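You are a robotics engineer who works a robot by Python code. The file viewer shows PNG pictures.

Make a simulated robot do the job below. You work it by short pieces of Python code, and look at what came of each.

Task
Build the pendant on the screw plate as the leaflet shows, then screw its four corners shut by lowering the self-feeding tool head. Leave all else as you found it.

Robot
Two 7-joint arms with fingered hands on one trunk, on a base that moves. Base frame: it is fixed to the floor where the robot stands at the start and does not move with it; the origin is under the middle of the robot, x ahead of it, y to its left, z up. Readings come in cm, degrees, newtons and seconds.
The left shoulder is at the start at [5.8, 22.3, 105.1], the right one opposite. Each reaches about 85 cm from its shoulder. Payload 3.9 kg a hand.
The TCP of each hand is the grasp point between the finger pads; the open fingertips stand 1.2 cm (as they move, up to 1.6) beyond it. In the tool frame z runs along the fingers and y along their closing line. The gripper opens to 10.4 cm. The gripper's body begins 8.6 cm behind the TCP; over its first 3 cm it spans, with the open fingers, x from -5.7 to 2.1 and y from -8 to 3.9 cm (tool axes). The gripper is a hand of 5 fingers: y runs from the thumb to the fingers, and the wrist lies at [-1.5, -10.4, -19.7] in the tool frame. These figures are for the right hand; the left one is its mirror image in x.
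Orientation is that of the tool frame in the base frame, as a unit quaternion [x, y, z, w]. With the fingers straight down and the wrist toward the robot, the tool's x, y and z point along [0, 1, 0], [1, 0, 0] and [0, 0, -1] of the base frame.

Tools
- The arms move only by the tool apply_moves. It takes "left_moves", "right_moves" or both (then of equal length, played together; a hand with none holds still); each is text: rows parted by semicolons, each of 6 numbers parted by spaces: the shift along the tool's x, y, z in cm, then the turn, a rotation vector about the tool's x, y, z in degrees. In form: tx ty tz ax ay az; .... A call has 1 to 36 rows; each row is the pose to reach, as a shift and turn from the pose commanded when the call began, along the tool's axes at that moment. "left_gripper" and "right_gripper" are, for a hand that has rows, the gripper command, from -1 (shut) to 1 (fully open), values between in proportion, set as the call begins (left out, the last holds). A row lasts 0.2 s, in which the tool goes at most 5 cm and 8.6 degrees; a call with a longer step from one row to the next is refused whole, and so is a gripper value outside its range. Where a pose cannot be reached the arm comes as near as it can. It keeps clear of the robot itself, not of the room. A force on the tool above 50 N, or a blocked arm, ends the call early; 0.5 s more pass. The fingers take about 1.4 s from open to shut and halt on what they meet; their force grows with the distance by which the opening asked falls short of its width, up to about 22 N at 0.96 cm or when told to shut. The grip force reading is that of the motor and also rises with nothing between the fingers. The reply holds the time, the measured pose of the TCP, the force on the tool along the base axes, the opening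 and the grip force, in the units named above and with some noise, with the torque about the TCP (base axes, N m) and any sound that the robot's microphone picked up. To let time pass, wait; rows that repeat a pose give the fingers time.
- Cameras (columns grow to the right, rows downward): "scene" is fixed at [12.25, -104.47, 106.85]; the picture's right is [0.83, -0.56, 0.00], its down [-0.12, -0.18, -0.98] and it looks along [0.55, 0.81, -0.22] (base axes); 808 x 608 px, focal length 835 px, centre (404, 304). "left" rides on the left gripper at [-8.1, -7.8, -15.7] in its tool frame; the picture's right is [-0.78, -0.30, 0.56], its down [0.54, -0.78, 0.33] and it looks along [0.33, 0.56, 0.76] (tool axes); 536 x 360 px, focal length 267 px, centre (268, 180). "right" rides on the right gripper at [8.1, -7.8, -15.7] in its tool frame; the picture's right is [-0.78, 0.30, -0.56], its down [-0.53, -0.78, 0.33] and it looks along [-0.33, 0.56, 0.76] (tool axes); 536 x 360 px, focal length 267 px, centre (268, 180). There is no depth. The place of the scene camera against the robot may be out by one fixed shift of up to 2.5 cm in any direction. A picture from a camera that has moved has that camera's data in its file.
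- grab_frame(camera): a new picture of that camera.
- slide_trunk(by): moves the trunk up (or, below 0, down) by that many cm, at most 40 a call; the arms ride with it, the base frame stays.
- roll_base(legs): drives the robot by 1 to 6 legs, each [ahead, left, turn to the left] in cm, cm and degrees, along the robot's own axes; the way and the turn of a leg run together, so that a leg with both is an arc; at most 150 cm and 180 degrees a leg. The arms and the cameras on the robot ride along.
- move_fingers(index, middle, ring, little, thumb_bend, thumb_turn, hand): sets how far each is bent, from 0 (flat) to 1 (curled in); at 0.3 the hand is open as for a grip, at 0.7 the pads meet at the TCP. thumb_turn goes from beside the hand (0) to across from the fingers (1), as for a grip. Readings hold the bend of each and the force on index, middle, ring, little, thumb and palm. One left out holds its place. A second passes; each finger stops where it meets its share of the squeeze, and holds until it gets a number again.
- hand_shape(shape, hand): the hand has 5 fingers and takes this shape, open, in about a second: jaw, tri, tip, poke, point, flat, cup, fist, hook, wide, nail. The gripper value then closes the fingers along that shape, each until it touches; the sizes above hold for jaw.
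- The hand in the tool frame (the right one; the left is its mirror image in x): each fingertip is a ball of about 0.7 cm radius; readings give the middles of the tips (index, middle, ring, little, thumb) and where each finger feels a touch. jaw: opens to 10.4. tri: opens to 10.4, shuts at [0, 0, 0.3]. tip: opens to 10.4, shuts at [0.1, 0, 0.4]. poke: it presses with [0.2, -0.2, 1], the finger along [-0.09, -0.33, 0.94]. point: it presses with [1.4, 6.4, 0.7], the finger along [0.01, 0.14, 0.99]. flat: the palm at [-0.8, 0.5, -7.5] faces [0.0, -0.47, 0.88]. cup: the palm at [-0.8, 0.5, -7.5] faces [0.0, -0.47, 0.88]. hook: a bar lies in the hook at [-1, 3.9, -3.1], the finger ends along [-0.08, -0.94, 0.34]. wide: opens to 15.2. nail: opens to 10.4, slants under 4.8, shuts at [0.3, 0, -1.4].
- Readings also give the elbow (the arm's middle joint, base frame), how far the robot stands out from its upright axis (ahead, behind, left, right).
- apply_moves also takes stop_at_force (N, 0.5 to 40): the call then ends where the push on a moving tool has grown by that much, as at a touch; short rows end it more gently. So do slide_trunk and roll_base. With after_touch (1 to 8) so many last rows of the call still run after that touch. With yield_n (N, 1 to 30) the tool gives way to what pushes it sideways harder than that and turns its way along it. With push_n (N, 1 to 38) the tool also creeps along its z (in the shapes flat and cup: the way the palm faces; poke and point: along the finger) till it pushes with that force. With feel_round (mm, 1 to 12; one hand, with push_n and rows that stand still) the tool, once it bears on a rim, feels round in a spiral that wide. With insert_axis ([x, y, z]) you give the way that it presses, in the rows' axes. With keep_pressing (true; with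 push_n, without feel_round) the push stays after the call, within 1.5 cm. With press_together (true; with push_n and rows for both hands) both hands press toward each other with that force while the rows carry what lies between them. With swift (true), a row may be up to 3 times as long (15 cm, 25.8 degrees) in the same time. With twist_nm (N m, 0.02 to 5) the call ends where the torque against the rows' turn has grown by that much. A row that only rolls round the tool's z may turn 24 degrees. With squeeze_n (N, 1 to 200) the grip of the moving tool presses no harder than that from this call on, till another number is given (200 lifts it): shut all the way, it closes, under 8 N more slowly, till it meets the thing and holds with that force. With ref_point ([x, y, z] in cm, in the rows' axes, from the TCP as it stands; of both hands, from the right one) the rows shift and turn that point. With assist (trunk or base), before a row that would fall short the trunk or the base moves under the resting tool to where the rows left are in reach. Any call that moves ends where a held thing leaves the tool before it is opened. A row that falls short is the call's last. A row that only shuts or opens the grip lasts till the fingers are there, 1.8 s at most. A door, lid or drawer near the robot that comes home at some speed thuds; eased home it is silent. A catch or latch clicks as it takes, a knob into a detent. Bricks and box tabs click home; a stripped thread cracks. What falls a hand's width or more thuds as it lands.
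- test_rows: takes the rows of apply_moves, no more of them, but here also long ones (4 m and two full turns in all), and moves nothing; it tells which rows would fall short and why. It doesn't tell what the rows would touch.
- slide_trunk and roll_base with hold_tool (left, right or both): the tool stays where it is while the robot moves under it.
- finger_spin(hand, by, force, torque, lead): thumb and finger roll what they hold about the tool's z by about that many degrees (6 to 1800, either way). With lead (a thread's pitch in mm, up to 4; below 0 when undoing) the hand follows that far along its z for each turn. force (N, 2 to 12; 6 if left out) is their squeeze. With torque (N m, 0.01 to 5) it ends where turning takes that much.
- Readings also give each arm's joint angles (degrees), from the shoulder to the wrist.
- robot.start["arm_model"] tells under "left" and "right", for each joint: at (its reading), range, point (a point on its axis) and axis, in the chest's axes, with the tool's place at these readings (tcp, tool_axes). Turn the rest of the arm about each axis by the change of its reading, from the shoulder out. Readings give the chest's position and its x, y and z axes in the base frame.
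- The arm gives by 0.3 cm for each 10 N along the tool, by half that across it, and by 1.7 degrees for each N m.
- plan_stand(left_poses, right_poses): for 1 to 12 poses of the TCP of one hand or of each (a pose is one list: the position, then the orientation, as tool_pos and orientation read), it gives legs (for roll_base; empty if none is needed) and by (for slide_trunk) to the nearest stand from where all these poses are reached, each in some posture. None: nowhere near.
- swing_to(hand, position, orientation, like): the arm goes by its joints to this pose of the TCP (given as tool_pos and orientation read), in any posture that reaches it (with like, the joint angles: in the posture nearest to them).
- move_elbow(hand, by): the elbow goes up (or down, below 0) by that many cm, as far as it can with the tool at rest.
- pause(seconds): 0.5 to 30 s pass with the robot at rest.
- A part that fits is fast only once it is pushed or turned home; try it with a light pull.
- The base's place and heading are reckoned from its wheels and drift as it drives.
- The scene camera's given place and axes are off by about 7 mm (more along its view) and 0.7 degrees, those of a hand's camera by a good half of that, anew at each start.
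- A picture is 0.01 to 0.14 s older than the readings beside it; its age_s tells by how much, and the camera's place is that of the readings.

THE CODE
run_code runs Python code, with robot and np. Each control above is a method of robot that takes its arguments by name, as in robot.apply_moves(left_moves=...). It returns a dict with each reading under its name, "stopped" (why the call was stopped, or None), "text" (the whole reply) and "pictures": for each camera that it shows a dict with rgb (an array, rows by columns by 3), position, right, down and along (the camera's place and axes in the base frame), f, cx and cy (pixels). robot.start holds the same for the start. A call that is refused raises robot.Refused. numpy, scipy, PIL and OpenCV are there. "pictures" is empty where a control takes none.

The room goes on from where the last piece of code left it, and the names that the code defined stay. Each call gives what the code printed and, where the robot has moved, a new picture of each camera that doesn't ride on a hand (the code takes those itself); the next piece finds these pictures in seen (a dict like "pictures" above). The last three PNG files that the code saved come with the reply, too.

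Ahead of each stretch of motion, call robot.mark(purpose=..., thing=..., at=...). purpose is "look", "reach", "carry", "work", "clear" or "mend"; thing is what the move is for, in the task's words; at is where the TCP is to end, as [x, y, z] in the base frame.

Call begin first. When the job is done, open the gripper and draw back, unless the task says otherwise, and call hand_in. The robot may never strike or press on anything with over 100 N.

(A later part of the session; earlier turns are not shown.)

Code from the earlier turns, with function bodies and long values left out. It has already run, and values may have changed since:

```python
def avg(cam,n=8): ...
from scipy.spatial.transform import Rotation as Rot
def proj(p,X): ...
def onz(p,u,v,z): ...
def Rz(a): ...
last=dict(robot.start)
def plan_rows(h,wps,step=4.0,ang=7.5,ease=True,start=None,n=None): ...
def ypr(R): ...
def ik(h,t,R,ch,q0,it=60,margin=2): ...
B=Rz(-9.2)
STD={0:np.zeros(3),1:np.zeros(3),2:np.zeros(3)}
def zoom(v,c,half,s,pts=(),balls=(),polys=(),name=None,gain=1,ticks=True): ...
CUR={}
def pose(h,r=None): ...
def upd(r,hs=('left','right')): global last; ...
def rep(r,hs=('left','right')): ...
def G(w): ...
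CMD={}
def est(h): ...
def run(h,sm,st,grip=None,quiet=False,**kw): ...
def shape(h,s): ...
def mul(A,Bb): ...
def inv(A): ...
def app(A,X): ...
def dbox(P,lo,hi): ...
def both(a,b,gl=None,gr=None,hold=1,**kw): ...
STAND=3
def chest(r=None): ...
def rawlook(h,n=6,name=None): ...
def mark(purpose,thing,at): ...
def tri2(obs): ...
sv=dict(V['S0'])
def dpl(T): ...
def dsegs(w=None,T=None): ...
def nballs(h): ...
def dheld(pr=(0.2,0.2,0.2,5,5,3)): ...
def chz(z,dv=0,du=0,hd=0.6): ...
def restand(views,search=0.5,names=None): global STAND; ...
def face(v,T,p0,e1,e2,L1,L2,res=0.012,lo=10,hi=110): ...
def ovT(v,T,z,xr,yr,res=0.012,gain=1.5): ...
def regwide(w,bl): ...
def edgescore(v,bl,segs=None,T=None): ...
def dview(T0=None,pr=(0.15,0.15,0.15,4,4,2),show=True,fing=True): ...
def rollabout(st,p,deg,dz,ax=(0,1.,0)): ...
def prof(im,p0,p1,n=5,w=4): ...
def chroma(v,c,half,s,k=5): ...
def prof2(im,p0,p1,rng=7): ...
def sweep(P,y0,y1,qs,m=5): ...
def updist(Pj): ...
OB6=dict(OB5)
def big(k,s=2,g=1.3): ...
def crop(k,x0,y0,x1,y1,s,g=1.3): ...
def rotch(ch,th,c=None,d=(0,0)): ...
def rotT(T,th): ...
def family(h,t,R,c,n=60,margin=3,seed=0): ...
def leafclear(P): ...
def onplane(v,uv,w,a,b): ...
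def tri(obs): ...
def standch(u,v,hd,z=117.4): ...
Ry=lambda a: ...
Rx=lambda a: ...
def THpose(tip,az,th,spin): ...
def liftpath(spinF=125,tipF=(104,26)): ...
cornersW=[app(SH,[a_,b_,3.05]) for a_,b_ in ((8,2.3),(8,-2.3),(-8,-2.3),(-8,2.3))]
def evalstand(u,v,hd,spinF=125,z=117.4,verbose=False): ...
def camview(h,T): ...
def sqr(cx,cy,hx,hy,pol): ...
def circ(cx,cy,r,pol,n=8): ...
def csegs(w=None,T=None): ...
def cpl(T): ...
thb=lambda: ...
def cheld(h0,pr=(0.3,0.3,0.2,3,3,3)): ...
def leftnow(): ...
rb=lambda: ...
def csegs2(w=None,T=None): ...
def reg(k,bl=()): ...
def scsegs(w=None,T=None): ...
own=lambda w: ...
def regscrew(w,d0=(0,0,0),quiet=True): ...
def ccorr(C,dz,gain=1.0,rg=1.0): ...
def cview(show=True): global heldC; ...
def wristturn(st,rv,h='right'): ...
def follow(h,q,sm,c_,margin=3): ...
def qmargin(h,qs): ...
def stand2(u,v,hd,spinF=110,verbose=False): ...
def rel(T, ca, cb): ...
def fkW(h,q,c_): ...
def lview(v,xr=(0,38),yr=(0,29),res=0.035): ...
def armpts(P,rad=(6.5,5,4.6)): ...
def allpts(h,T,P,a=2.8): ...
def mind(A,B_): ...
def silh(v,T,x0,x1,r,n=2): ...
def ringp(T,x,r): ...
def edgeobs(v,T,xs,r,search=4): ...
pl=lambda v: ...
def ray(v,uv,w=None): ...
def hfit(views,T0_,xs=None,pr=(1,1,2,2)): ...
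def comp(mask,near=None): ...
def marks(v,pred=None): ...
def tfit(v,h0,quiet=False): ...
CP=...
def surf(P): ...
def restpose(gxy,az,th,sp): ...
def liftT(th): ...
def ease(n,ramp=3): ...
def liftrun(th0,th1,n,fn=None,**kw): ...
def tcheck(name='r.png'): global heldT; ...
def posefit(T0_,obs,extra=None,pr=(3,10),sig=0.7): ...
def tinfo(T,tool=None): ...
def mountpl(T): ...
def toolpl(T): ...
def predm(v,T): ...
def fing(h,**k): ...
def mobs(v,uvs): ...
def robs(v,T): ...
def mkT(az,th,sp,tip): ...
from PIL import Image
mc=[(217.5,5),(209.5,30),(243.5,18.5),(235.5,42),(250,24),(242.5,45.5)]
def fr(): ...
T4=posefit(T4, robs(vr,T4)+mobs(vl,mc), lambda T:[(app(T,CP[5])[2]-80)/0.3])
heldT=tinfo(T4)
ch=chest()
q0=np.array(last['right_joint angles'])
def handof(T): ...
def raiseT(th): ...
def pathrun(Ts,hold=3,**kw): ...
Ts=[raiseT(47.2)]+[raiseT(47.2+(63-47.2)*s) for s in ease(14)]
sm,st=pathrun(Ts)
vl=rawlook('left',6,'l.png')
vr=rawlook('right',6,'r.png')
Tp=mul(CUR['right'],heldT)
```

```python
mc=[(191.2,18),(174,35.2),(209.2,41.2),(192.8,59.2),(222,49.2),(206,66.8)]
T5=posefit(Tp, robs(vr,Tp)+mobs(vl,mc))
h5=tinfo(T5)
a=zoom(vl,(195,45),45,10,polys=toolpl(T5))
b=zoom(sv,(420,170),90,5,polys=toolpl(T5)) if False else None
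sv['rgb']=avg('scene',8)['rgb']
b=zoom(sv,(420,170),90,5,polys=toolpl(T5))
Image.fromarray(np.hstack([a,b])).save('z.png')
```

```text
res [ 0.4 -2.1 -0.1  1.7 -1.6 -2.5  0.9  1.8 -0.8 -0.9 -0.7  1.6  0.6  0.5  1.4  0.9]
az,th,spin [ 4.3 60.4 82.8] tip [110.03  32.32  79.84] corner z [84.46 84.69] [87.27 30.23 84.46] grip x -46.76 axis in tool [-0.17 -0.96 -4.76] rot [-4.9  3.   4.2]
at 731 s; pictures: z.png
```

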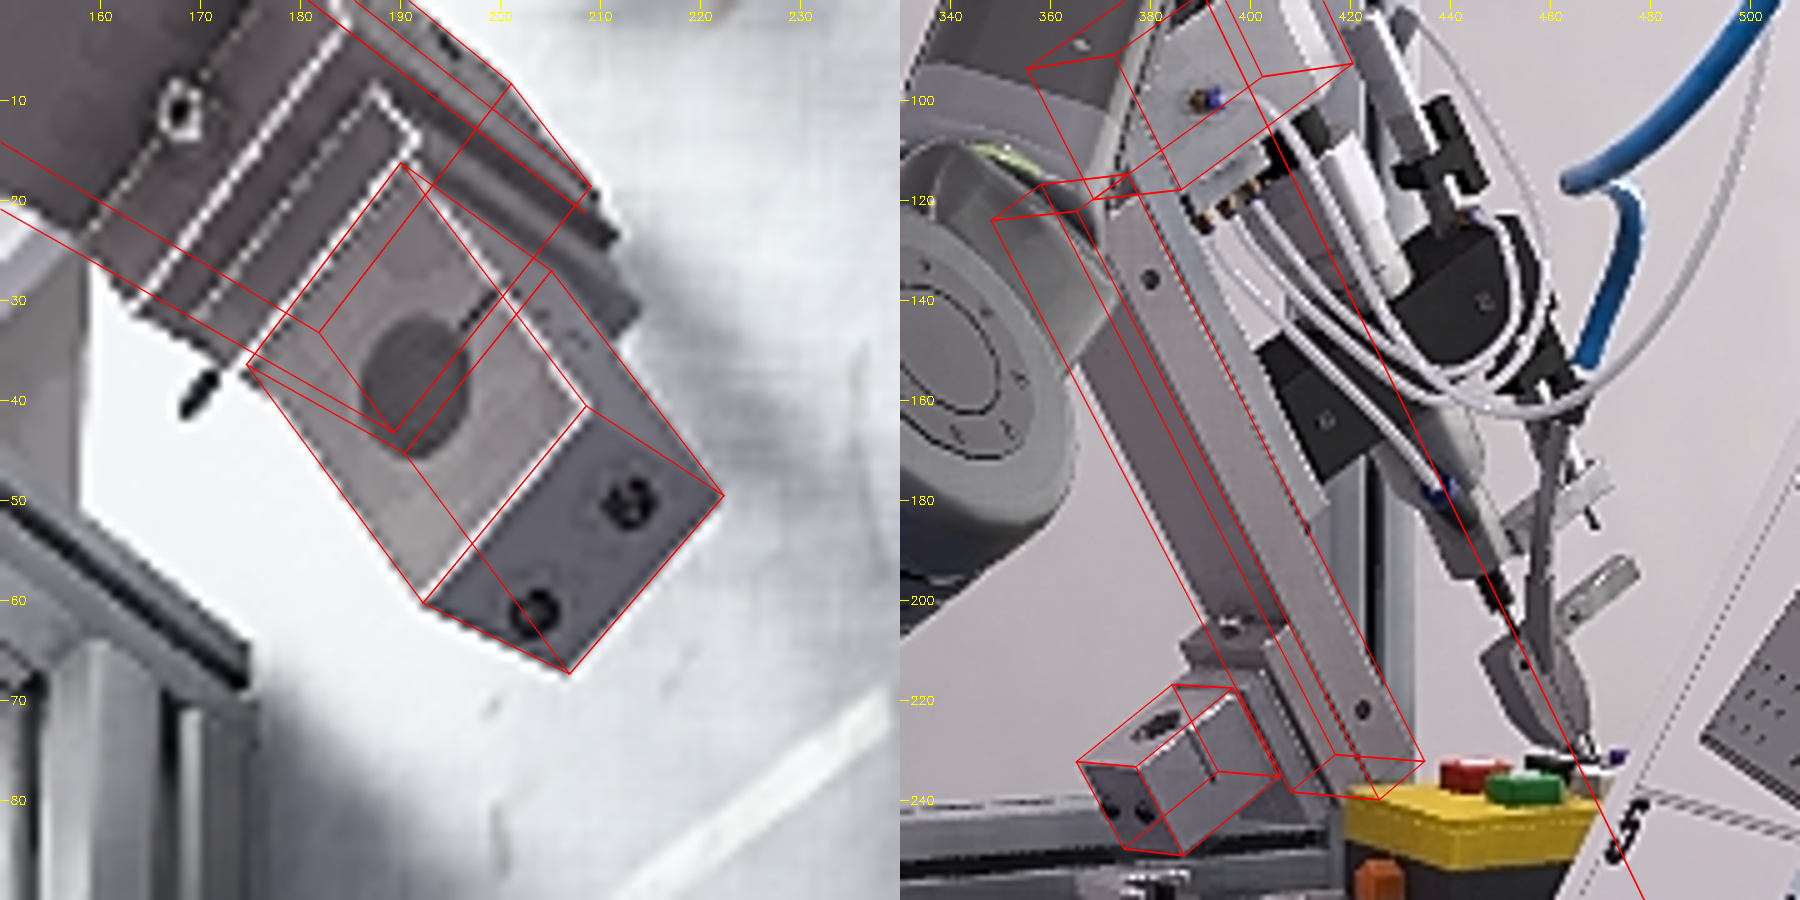

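```python
m0=marks(vr,predm(vr,T5))
r=upd(robot.pause(seconds=2));rep(r,('right',));fr()
vr=rawlook('right',6);vl=rawlook('left',6)
m1=marks(vr,predm(vr,T5));print(m0,m1)
```

```text
right t=732.5 [ 87.28  35.6  120.82] ypr [ 6.86 25.82 85.48] F [  3.03   1.3  -26.8 ] T [ 2.11 -1.39  0.4 ] w 1.4 g 41.7 ff [8.7, 7.7, 6.7, 22.4, 38.5, 0.0] q [59.7, 11.9, -32.1, 79.7, 59.9, -22.4, 49.7] elb [ 62.81  -5.21 101.05]
  >> right_mean force [3.11, 0.89, -27.29]
  >> right_touch [[0.35, -1.46, -3.12], [-0.94, -1.95, -2.88], [-2.26, -1.67, -2.84], [-5.02, 0.95, -3.81], [0.29, -2.59, -6.38]]
t 732.5 bend [0.86, 0.85, 0.84, 0.76, 0.53, 1.0] ff [8.7, 7.7, 6.7, 22.4, 38.5, 0.0] F [3.2, 0.8, -26.8] T [1.86, -1.71, 0.4]
 touch [[0.35, -1.46, -3.12], [-0.94, -1.95, -2.88], [-2.26, -1.67, -2.84], [-5.02, 0.95, -3.81], [0.29, -2.59, -6.38]] 
 tips [[0.29, -1.86, -2.79], [-0.99, -1.72, -2.73], [-2.26, -2.0, -2.66], [-3.81, -0.43, -2.08], [-1.26, -1.72, -0.35]]
{'red': array([276.59, 137.62]), 'lf': array([116.  , 129.75]), 'lr': array([ 3.75, 63.  ])} {'red': array([276.56, 137.63]), 'lf': array([116.5 , 129.83]), 'lr': array([ 3.75, 63.  ])}
at 733 s; pictures: scene
```

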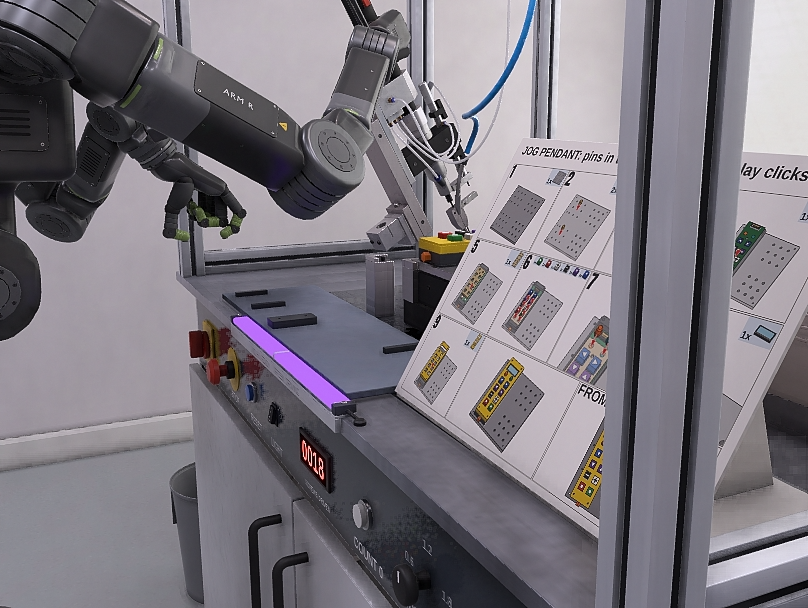

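```python
heldT=h5
def raise2(s):
    th=60.4+(84-60.4)*s; tip=np.array([110.03,32.32,79.84])*(1-s)+np.array([96.5,31.3,80.2])*s+[0,0,1.0*np.clip((s-0.75)/0.25,0,1)]
    T=mkT(4.3,th,82.8+(100-82.8)*s,tip)
    g=app(T,[-44.8,0,0]);Q=Rz(4.3)@Ry(-3.5*np.clip(s/0.25,0,1))@Rz(-4.3)
    return (g+Q@(T[0]-g),Q@T[1])
Ts=[raise2(0)]+[raise2(s) for s in ease(18)]
sm,st=pathrun(Ts)
print(np.round(sm[-1][0],1),np.round(ypr(sm[-1][1]),1))
mark('carry','tool head',sm[-1][0])
r=run('right',sm,st);CMD.pop('right',None);fr()
vl=rawlook('left',6,'l.png'); vr=rawlook('right',6,'r.png')
Tp=mul(CUR['right'],heldT)
print(marks(vr,predm(vr,Tp)));tinfo(Tp);
```

```text
[ 93.3  35.4 127.9] [-10.6   5.4  89.1]
right t=736.8 [ 93.64  35.77 127.37] ypr [-10.98   6.04  88.44] F [  0.76   0.33 -30.  ] T [ 1.78 -1.65  0.05] w 1.5 g 32.6 ff [6.6, 6.9, 7.1, 18.8, 26.4, 0.0] q [70.9, 3.8, -28.6, 73.5, 18.4, -41.0, 99.2] elb [ 64.65  -0.56 106.65]
  >> right_mean force [1.29, -0.24, -32.02]
  >> right_touch [[0.33, -1.55, -3.17], [-1.03, -2.04, -3.02], [-2.06, -2.22, -3.07], [-5.27, 1.23, -5.0], [0.28, -2.33, -6.56]]
t 736.8 bend [0.87, 0.86, 0.85, 0.77, 0.54, 1.0] ff [6.6, 6.9, 7.1, 18.8, 26.4, 0.0] F [0.8, 0.2, -30.0] T [1.49, -1.91, 0.05]
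 touch [[0.33, -1.55, -3.17], [-1.03, -2.04, -3.02], [-2.06, -2.22, -3.07], [-5.27, 1.23, -5.0], [0.28, -2.33, -6.56]] 
 tips [[0.32, -2.03, -2.9], [-0.85, -1.65, -2.94], [-2.26, -2.1, -3.0], [-4.1, -0.65, -2.16], [-1.24, -1.67, -0.43]]
{'red': array([307.31, 148.98]), 'lf': array([160. , 144.5]), 'lr': array([70.75, 88.  ])}
az,th,spin [-1.5 80.  94.5] tip [100.13  31.04  81.31] corner z [93.36 93.31] [80.52 34.78 93.36] grip x -46.76 axis in tool [-0.17 -0.96 -4.76] rot [-4.9  3.   4.2]
at 738 s; pictures: scene, l.png, r.png
```

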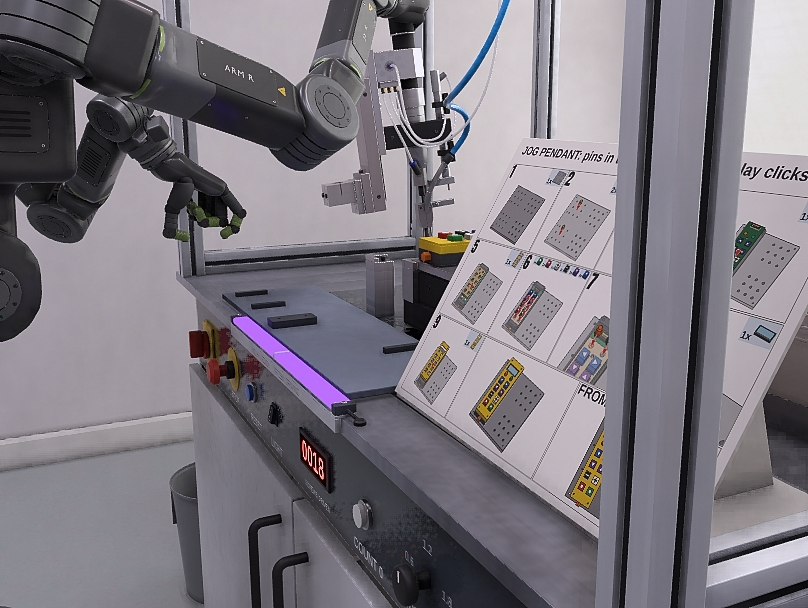

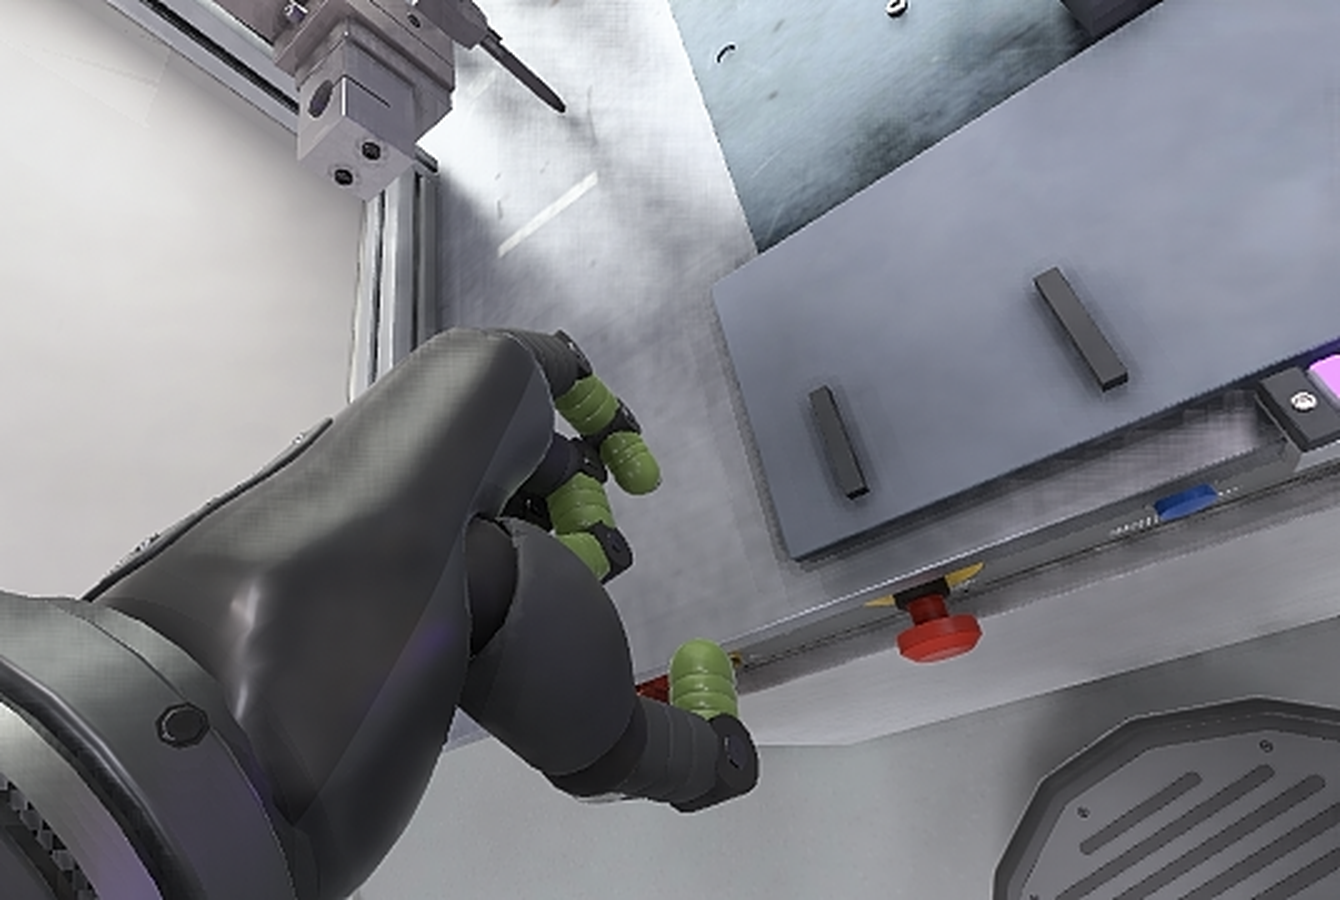

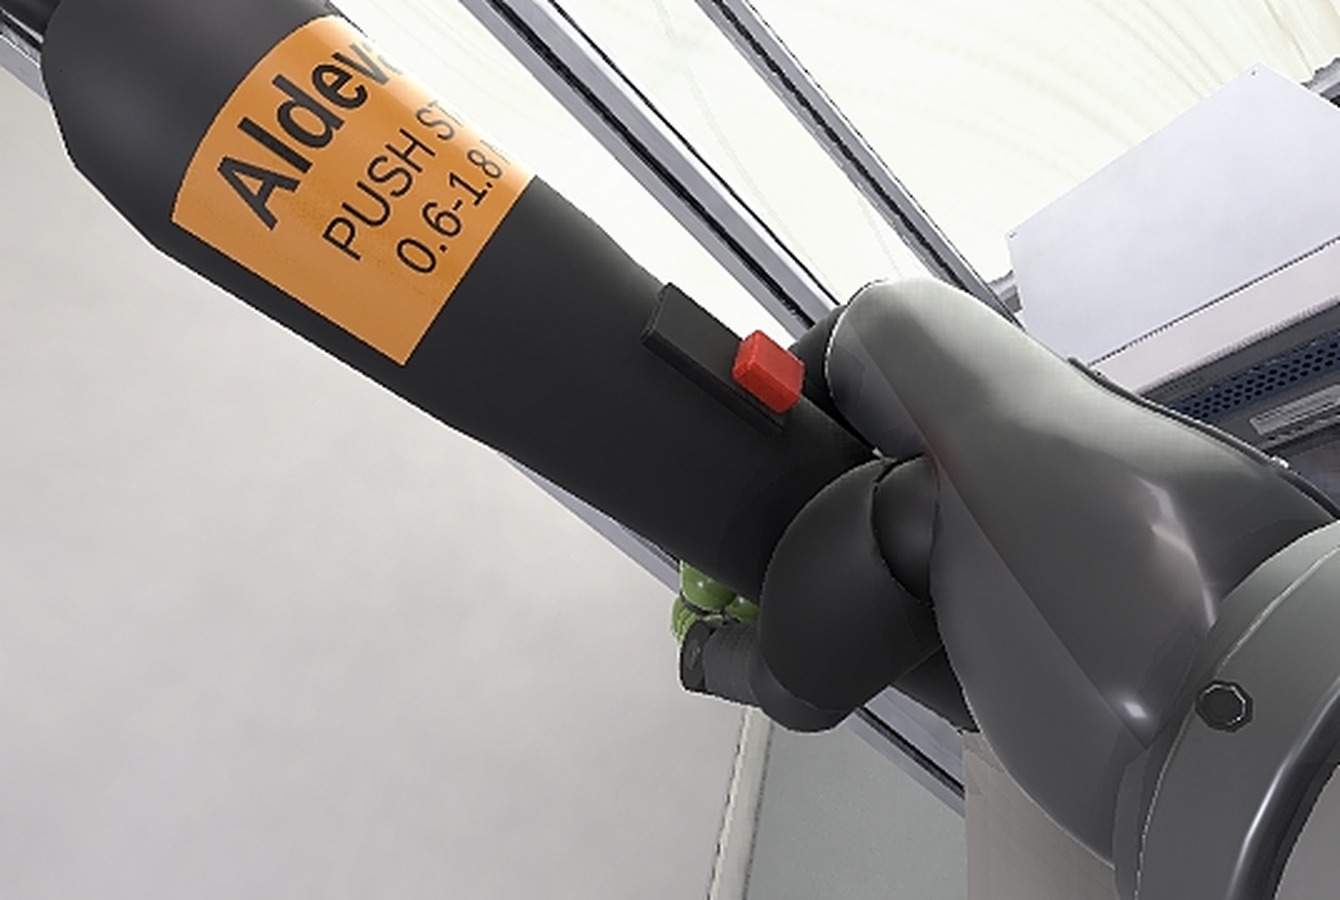

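```python
sv['rgb']=avg('scene',8)['rgb']
a=crop(vl,100,0,240,90,10)
b=crop(sv,310,30,480,250,4)
H=max(a.shape[0],b.shape[0]);
Image.fromarray(a).save('z.png');Image.fromarray(b).save('z2.png')
```

```text
at 738 s; pictures: z.png, z2.png
```

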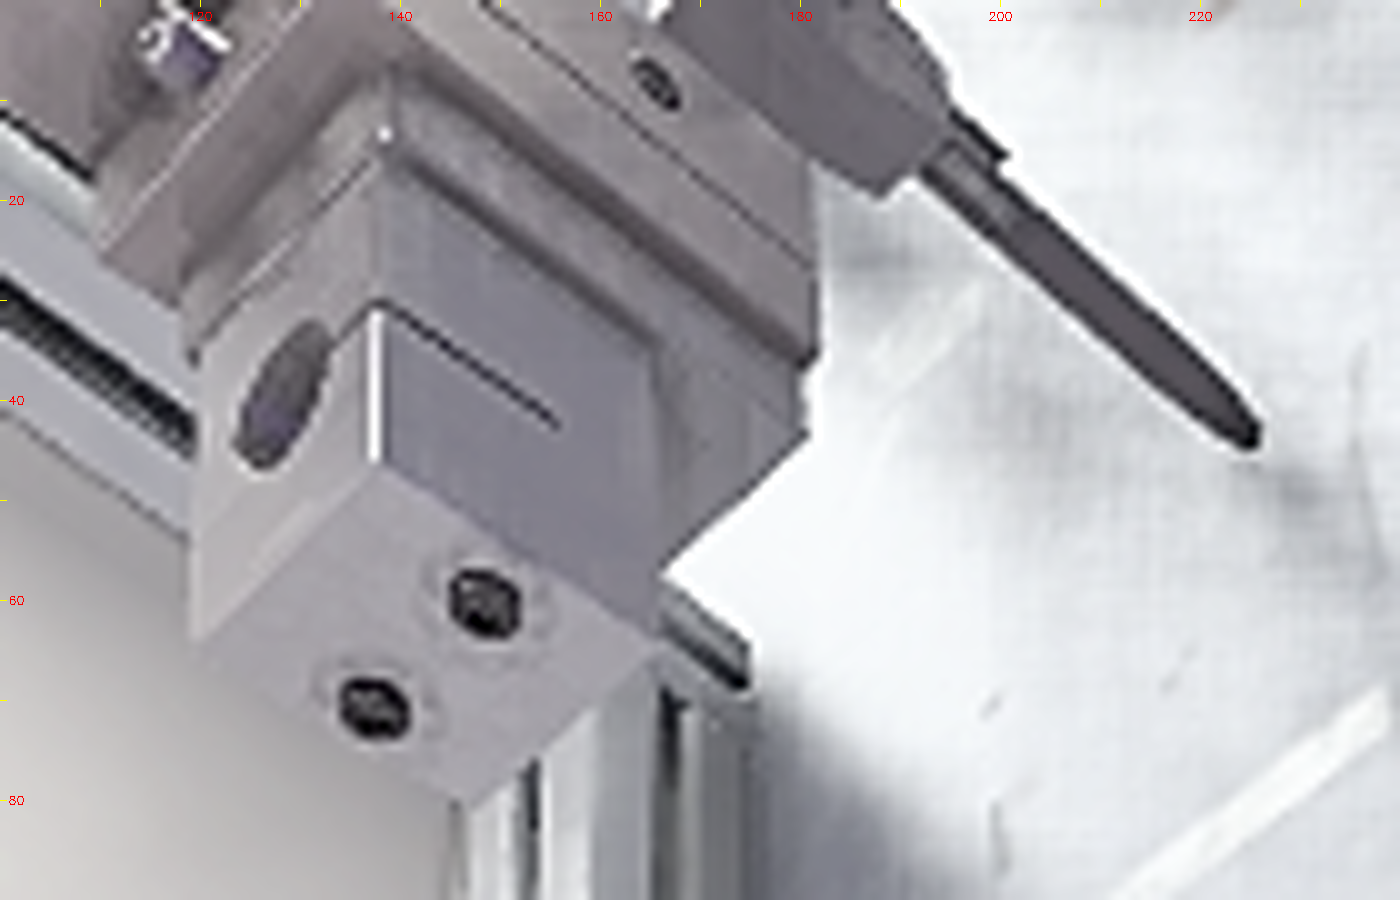

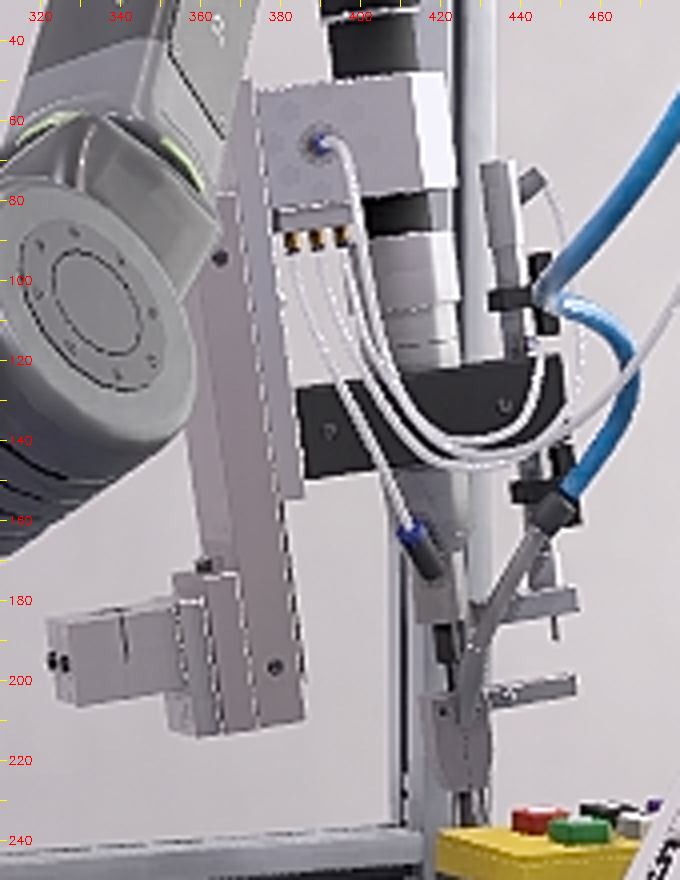

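```python
mc=[(138,16.5),(120,36),(137.5,46),(119,64.5),(165.5,63),(146.5,81)]
T6=posefit(Tp, robs(vr,Tp)+mobs(vl,mc)+[(vl,np.zeros(3),np.array([225.5,44.3]))])
h6=tinfo(T6)
print('tip on bench would be',onz(vl,225.5,44.3,80.0))
a=zoom(vl,(170,50),65,7,polys=toolpl(T6))
b=zoom(sv,(400,140),114,4,polys=toolpl(T6))
Image.fromarray(np.hstack([a[:910],b[:910]])).save('z.png')
Fm=B.T@np.array(last['right_mean force']);Tm=B.T@np.array(last['right_ft_torque']);print(Fm,Tm,CUR['right'][0],STD[STAND])
```

```text
res [-0.2 -0.1 -1.   0.4  0.8 -0.6 -1.2 -1.2 -0.6 -1.9 -0.1  0.9 -0.2  0.7  1.6  3.1  2.4 -0.1 -1.  -0.8]
az,th,spin [-12.6  81.8  83.5] tip [98.69 29.34 79.56] corner z [92.21 92.26] [79.54 33.47 92.21] grip x -48.39 axis in tool [-0.09 -0.87 -5.18] rot [-5.   1.2  2.4]
tip on bench would be [97.52 28.91 80.  ]
[  1.31  -0.03 -32.02] [ 1.78 -1.65  0.05] [ 93.83  35.75 127.49] [ 0.3  -0.42 -0.26]
at 738 s; pictures: z.png
```

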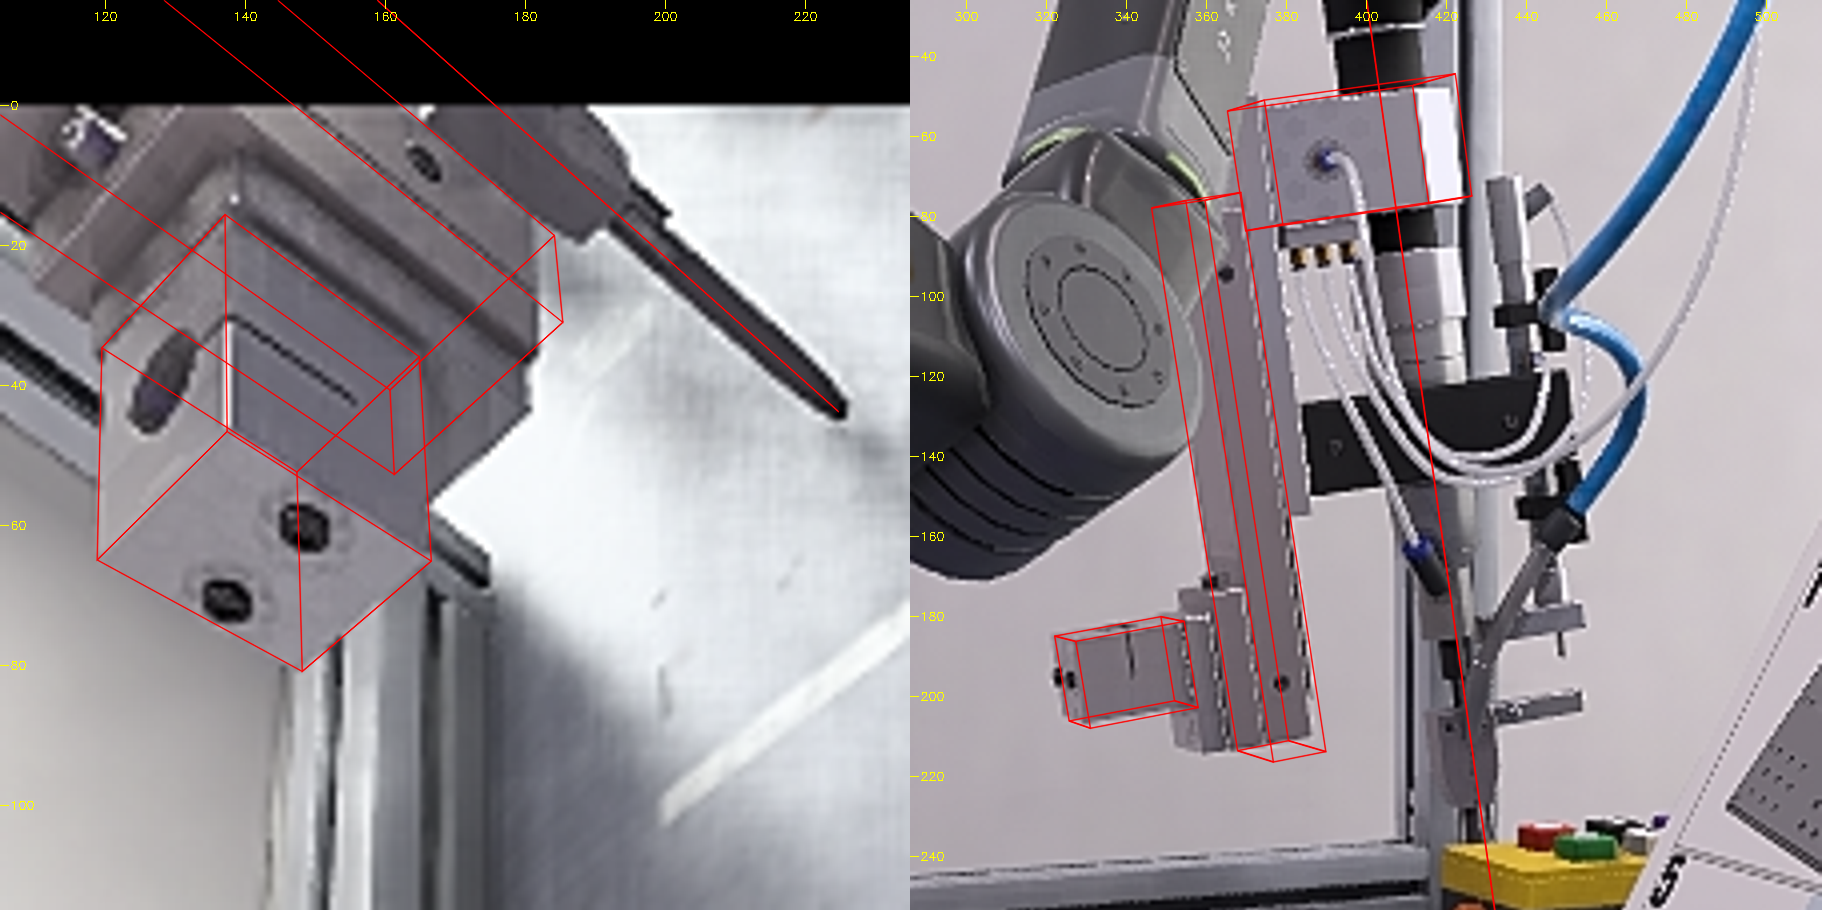

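```python
print(OB6)
q0L=np.array(last['left_joint angles']);print(np.round(fkW('left',q0L,ch)[2],1));print(np.round(fkW('right',np.array(last['right_joint angles']),ch)[2],1))
```

```text
{'post': ([73.9, -30, 80], [77, -26.9, 88.2]), 'lip': ([73.9, -30.1, 80], [74.5, -26.9, 89]), 'stand': ([76.1, -23.9, 80], [96.7, -4.3, 89.4]), 'bar': ([66.7, -27.95, 80], [71.4, -27.15, 81.85]), 'cover': ([58, -28.3, 80], [64.2, -10.7, 82.5]), 'mat': ([55, -60, 60], [120, 60, 81.3]), 'post2': ([73.9, -0.5, 80], [76.9, 2.6, 89.1]), 'holder': ([58.3, -3.2, 80], [64.5, -0.8, 82.2]), 'pend': ([77.5, -12.8, 89], [95.1, -6.75, 91.8]), 'tool': ([57, 28, 80], [100, 42, 88.5]), 'strip': ([54.5, -30, 78], [57.6, 5, 83]), 'estop': ([51, 10, 66], [56, 33, 78]), 'panel': ([53, -60, 62], [58, 50, 80]), 'barA': ([59, 9, 80], [64.2, 10, 81.9]), 'keys': ([79.5, -12, 89], [92, -7.7, 92.9]), 'knob': ([76.2, -10.5, 89.3], [77.6, -9, 91.3])}
[[ 22.5  26.3 117.4]
 [ 20.2  32.8 117.4]
 [ 25.   37.4 110.2]
 [ 37.8  46.8  93.4]
 [ 41.1  38.6  97.8]
 [ 44.6  21.8 109.1]
 [ 47.9  22.2 104.7]]
[[ 32.6  -2.7 117.4]
 [ 34.8  -9.3 117.4]
 [ 43.7  -6.9 113.9]
 [ 64.7  -0.2 107.1]
 [ 70.4   5.8 112.5]
 [ 79.   18.4 126.2]
 [ 83.1  22.1 126.5]]
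at 738 s; pictures: none, as the robot has not moved
```

```python
heldT=h6
RLm=np.array([[0,0,-1],[1,0,0],[0,1,0.]]).T   # columns: hand x,y,z in the tool-head frame
RLm=np.stack([np.cross([1,0,0],[0,1,0]),[1,0,0],[0,1,0]],1).astype(float)
print(RLm,np.linalg.det(RLm))
GLm=(np.array([-17.15,-15.1,0])-RLm@[0.6,0,0],RLm)
def spinT(T,d): return mul(T,(np.zeros(3),Rx(d)))
Tg=spinT(T6,-13)
HL=mul(Tg,GLm);print(HL[0],np.round(HL[1],2),'cam',app(HL,[-8.1,-7.8,-15.7]))
w=camview('left',HL);print(proj(w,Tg[0]))
fam=family('left',HL[0],HL[1],ch)
for q,P in fam: print(np.round(q),np.round(P[3]),np.round(P[5]),round(updist(P),1))
```

```text
[[0. 1. 0.]
 [0. 0. 1.]
 [1. 0. 0.]] 1.0
[81.4  28.61 94.49] [[ 0.12  0.14  0.98]
 [-0.99 -0.03  0.12]
 [ 0.05 -0.99  0.13]] cam [63.93 34.96 99.72]
[293.11 154.62]
[  23.  -10.  -29.   99.  -15.  -64. -160.] [35. 31. 88.] [ 61.  25. 102.] 13.9
[  31.    1.  -41.   99.  -11.  -67. -145.] [36. 38. 89.] [ 61.  25. 102.] 11.3
[  40.    9.  -54.   99.   -6.  -69. -130.] [39. 43. 92.] [ 61.  25. 102.] 8.7
[  60.   18.  -79.   99.    4.  -69. -105.] [ 43.  50. 101.] [ 61.  25. 102.] 4.9
[ 74.  19. -96.  99.   9. -67. -90.] [ 46.  51. 107.] [ 61.  25. 102.] 3.3
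[ 102.    7. -130.   99. -161.   59.  124.] [ 50.  46. 121.] [ 61.  25. 102.] 2.5
at 738 s; pictures: none, as the robot has not moved
```

```python
def jawcaps(h,a=3.0):
    ch_=[[(x,a+.7,.3,.75),(x,a*.7+2.2,-1.8,.85),(x,a*.45+3.2,-4.5,.95),(x,3,-8.5,1.1)] for x in (.6,-1.1,-2.8,-4.4)]
    ch_+=[[(0,-a-.8,.3,.85),(0,-a*.7-1.8,-2.1,1.05),(0,-3.1-.4*a,-5.5,1.2),(0,-3.4,-9.5,1.6)],[(.6,3,-8.5,1.0),(.5,-2,-11,1.8)],[(-4.7,2.1,-8,1),(-4,-3,-10.5,1.6)],[(-1.5,-5.2,-12.3,3.5),(-1.5,-10.4,-19.7,4.6)],[(8.1,-7.8,-15.7,2.0),(3,-8,-17,1)]]
    P=np.array([np.array(p)*(1-s)+np.array(q)*s for c in ch_ for p,q in zip(c[:-1],c[1:]) for s in np.linspace(0,1,6)])
    if h=='left': P[:,0]*=-1
    return P
def hpts(h,T,a=3.0):
    C=jawcaps(h,a);return np.c_[app(T,C[:,:3]),C[:,3]]
def tcaps(T):
    S=[([-62,0,0,2.2],[-40,0,0,2.2]),([-38,0,0,3.5],[-10,0,0,2.5]),([-38,-8,0,3.4],[-14,-9.5,0,3.6]),([-17.1,-12,0,2.6],[-17.1,-16,0,2.6]),([-34,5,0,2],[-12,5,0,3])]
    C=np.array([np.array(p)*(1-s)+np.array(q)*s for p,q in S for s in np.linspace(0,1,10)]);return np.c_[app(T,C[:,:3]),C[:,3]]
OB7={'upr':([55.5,42.8,0],[60,46,200]),'panel':([56,43.8,80],[140,46,200]),'bench':([53,-60,60],[140,60,82.3]),'estop':([51,10,66],[56,33,78]),'post2':([73.9,-0.5,80],[76.9,2.6,89.1]),'post3':([101.5,-0.4,80],[104.3,2.7,89.1]),'stand':([76.1,-23.9,80],[96.7,-4.3,89.4]),'pend':([77.5,-12.8,89],[95.1,-6.75,92.9])}
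def clr(A,obs=OB7): return {n:round(float((dbox(A[:,:3],lo,hi)-A[:,3]).min()),1) for n,(lo,hi) in obs.items()}
qR=np.array(last['right_joint angles']);tR,RR,PR=fkW('right',qR,ch);AR=np.r_[hpts('right',(tR,RR),1),armpts(PR)]
Hpre=mul(HL,(np.array([0,0,-7.5]),np.eye(3)))
qp,e,Pp=ik('left',Hpre[0],Hpre[1],ch,[31,1,-41,99,-11,-67,-145]);print(np.round(qp),e,Pp[3],Pp[5])
for s in np.linspace(0,1,11):
    q=q0L+(qp-q0L)*s;t,R,P=fkW('left',q,ch);A=np.r_[hpts('left',(t,R),3.7),armpts(P)]
    c=clr(A);print(round(s,1),np.round(t),np.round(P[5]),np.round(P[3]),'R-arm',mind(A,AR),'tool',mind(A,tcaps(Tg)),{k:v for k,v in c.items() if v<8})
```

```text
[  21.    5.  -44.  114.  -16.  -71. -143.] 0.011045242498374191 [30.71 38.06 86.71] [ 53.34  24.12 101.24]
0.0 [55. 22. 89.] [ 45.  22. 109.] [38. 47. 93.] R-arm 9.4 tool 17.5 {'bench': 6.1}
0.1 [57. 22. 89.] [ 46.  22. 109.] [37. 46. 93.] R-arm 10.5 tool 15.3 {'bench': 5.8}
0.2 [59. 23. 89.] [ 47.  22. 108.] [37. 45. 92.] R-arm 12.4 tool 13.4 {'bench': 5.8}
0.3 [61. 24. 90.] [ 48.  22. 108.] [36. 44. 91.] R-arm 13.7 tool 11.5 {'bench': 5.8}
0.4 [63. 24. 90.] [ 49.  22. 107.] [35. 43. 90.] R-arm 13.4 tool 9.6 {'bench': 5.7}
0.5 [65. 25. 91.] [ 50.  22. 106.] [35. 43. 90.] R-arm 12.9 tool 8.1 {'bench': 5.7}
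0.6 [67. 26. 91.] [ 50.  23. 106.] [34. 42. 89.] R-arm 13.1 tool 7.0 {'bench': 5.7}
0.7 [69. 27. 92.] [ 51.  23. 105.] [33. 41. 88.] R-arm 14.1 tool 6.2 {'bench': 5.8}
0.8 [71. 28. 93.] [ 52.  23. 104.] [32. 40. 88.] R-arm 14.8 tool 5.7 {'bench': 5.6}
0.9 [73. 28. 93.] [ 53.  24. 102.] [32. 39. 87.] R-arm 15.4 tool 5.0 {'bench': 5.1}
1.0 [74. 28. 93.] [ 53.  24. 101.] [31. 38. 87.] R-arm 16.0 tool 4.3 {'upr': 6.7, 'panel': 7.7, 'bench': 4.8}
at 738 s; pictures: none, as the robot has not moved
```

```python
mark('reach','tool head',Hpre[0])
shape('left','jaw')
stL=est('left');t0_,R0_,_=fkW('left',q0L,ch);dp=stL[0]-t0_;dr=Rot.from_matrix(stL[1]@R0_.T).as_rotvec()
smL=[]
for s in ease(30):
    t,R,_=fkW('left',q0L+(qp-q0L)*s,ch);smL.append((t+dp*(1-s),Rot.from_rotvec(dr*(1-s)).as_matrix()@R))
CMD.pop('right',None)
smR,stR=pathrun([T6]+[spinT(T6,-13*s) for s in ease(14)],hold=0)
r=both(smL,smR,gl=G(7.6),hold=2);CMD.pop('right',None);fr()
vl=rawlook('left',6,'l.png'); vr=rawlook('right',6,'r.png')
Tp=mul(CUR['right'],heldT)
print(marks(vr,predm(vr,Tp)));tinfo(Tp);
```

```text
[[-0.47, 5.78, 0.34], [1.03, 5.07, 0.53], [2.71, 5.25, 0.18], [4.32, 4.8, -1.48], [-0.12, -5.9, 0.2]] 9.52
left t=746.5 [73.96 27.8  93.45] ypr [-13.19 -82.01 160.05] F [ 0.25 -0.26 -0.4 ] T [ 0.03 -0.01  0.  ] w 7.52 g 0.0 ff [0.0, 0.0, 0.0, 0.1, 0.0, 0.1] q [96.4, 13.9, -125.3, 115.5, 12.9, -74.9, -57.9] elb [ 48.03  49.18 118.17]
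right t=746.5 [ 92.54  35.93 127.4 ] ypr [ 2.25  4.29 86.29] F [  1.58   0.86 -31.1 ] T [ 2.29 -1.49  0.09] w 1.51 g 37.4 ff [5.9, 6.9, 9.1, 22.7, 30.4, 0.1] q [74.4, 7.7, -29.6, 68.5, 47.3, -40.1, 79.3] elb [ 65.46  -2.02 108.93]
  >> left_mean force [0.16, -0.14, 0.09]
  >> right_mean force [1.36, 0.27, -31.17]
  >> right_touch [[0.23, -1.5, -3.29], [-0.95, -1.95, -3.12], [-2.08, -2.14, -3.07], [-5.29, 1.28, -5.04], [0.29, -2.42, -6.67]]
t 746.5 bend [0.87, 0.86, 0.85, 0.77, 0.53, 1.0] ff [5.9, 6.9, 9.1, 22.7, 30.4, 0.1] F [1.7, 0.6, -31.1] T [2.02, -1.84, 0.09]
 touch [[0.23, -1.5, -3.29], [-0.95, -1.95, -3.12], [-2.08, -2.14, -3.07], [-5.29, 1.28, -5.04], [0.29, -2.42, -6.67]] 
 tips [[0.35, -2.0, -2.97], [-0.85, -1.65, -2.94], [-2.33, -2.21, -3.05], [-3.9, -0.58, -2.22], [-1.29, -1.69, -0.42]]
{'red': array([309.05, 150.03]), 'lf': array([162., 146.]), 'lr': array([69.5, 87.5])}
az,th,spin [-17.9  83.3  65. ] tip [97.25 29.21 79.54] corner z [92.8  92.98] [78.07 29.4  92.8 ] grip x -48.39 axis in tool [-0.09 -0.87 -5.18] rot [-5.   1.2  2.4]
at 747 s; pictures: scene, l.png, r.png
```

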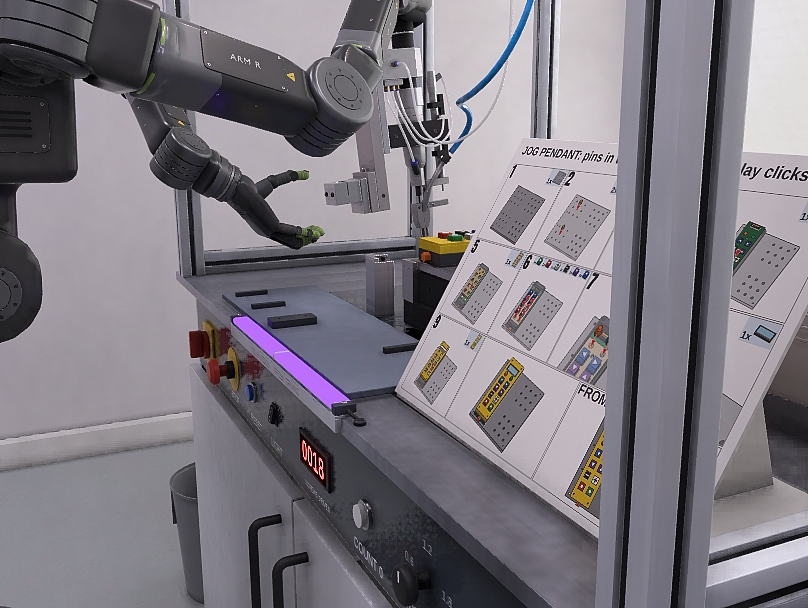

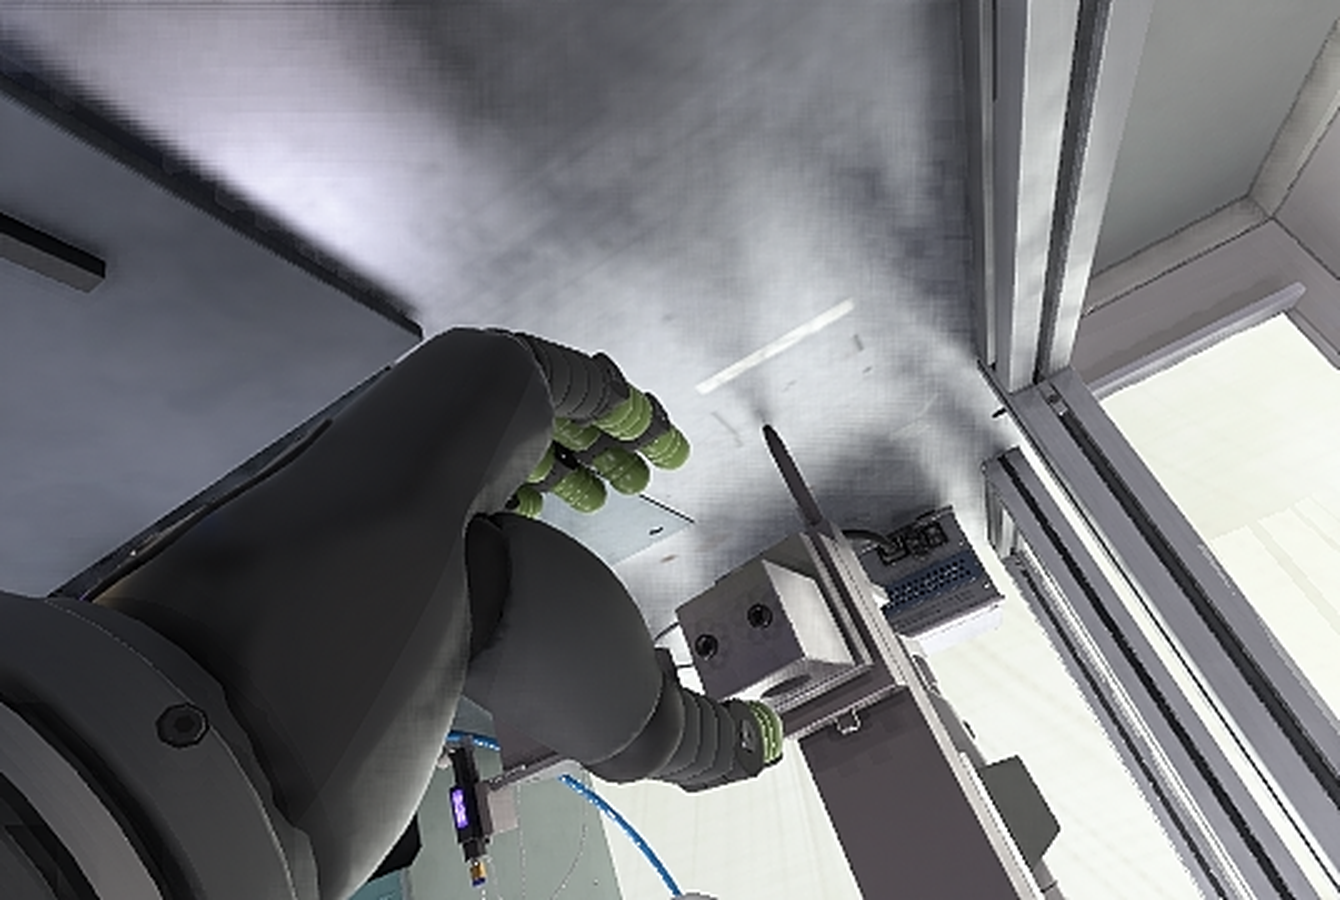

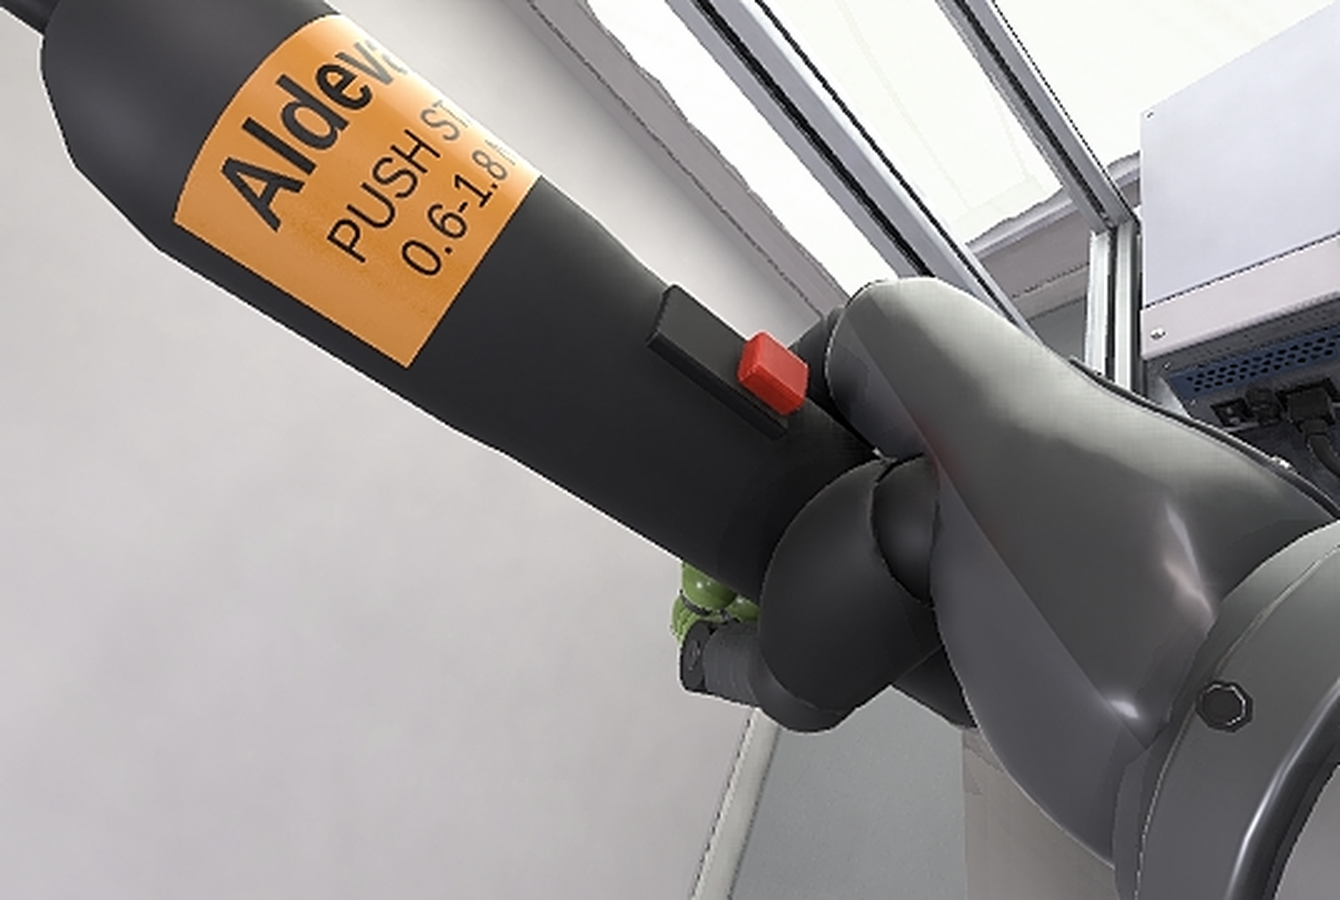

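```python
ch=chest();print(ch[0])
qL=np.array(last['left_joint angles']);tL,RL,PL=fkW('left',qL,ch);print(np.round(PL,1));print(clr(armpts(PL)))
for q,P in family('left',tL,RL,ch,n=120): print(np.round(q),np.round(P[3]),clr(armpts(P))['upr'])
Image.fromarray(crop(vl,255,160,395,300,8)).save('z.png')
```

```text
[ 24.5   10.41 117.1 ]
[[ 23.1  26.2 117. ]
 [ 20.8  32.8 116.9]
 [ 29.   38.2 117.6]
 [ 49.1  49.3 117.9]
 [ 51.8  41.6 112.3]
 [ 53.3  24.3 101.3]
 [ 58.   24.7  98.6]]
{'upr': -0.6, 'panel': -0.1, 'bench': 14.4, 'estop': 18.7, 'post2': 27.7, 'post3': 49.6, 'stand': 33.9, 'pend': 35.7}
[  11.   -6.  -33.  116.  -19.  -68. -160.] [28. 31. 85.] 13.7
[  19.    3.  -42.  116.  -16.  -72. -147.] [30. 37. 86.] 12.1
[  29.   13.  -53.  116.  -12.  -76. -131.] [33. 43. 89.] 9.5
[  44.   21.  -69.  116.   -6.  -78. -114.] [38. 49. 94.] 6.3
[ 58.  24. -85. 116.  -1. -79. -99.] [ 41.  52. 100.] 3.9
[ 112.   -2. -143.  115.   19.  -68.  -34.] [ 51.  41. 126.] -1.8
[  7. -14. -28. 116. 160.  65.  10.] [27. 26. 86.] 14.0
[ 113.   -3. -144.  115. -161.   68.  148.] [ 51.  40. 127.] -1.5
at 747 s; pictures: z.png
```

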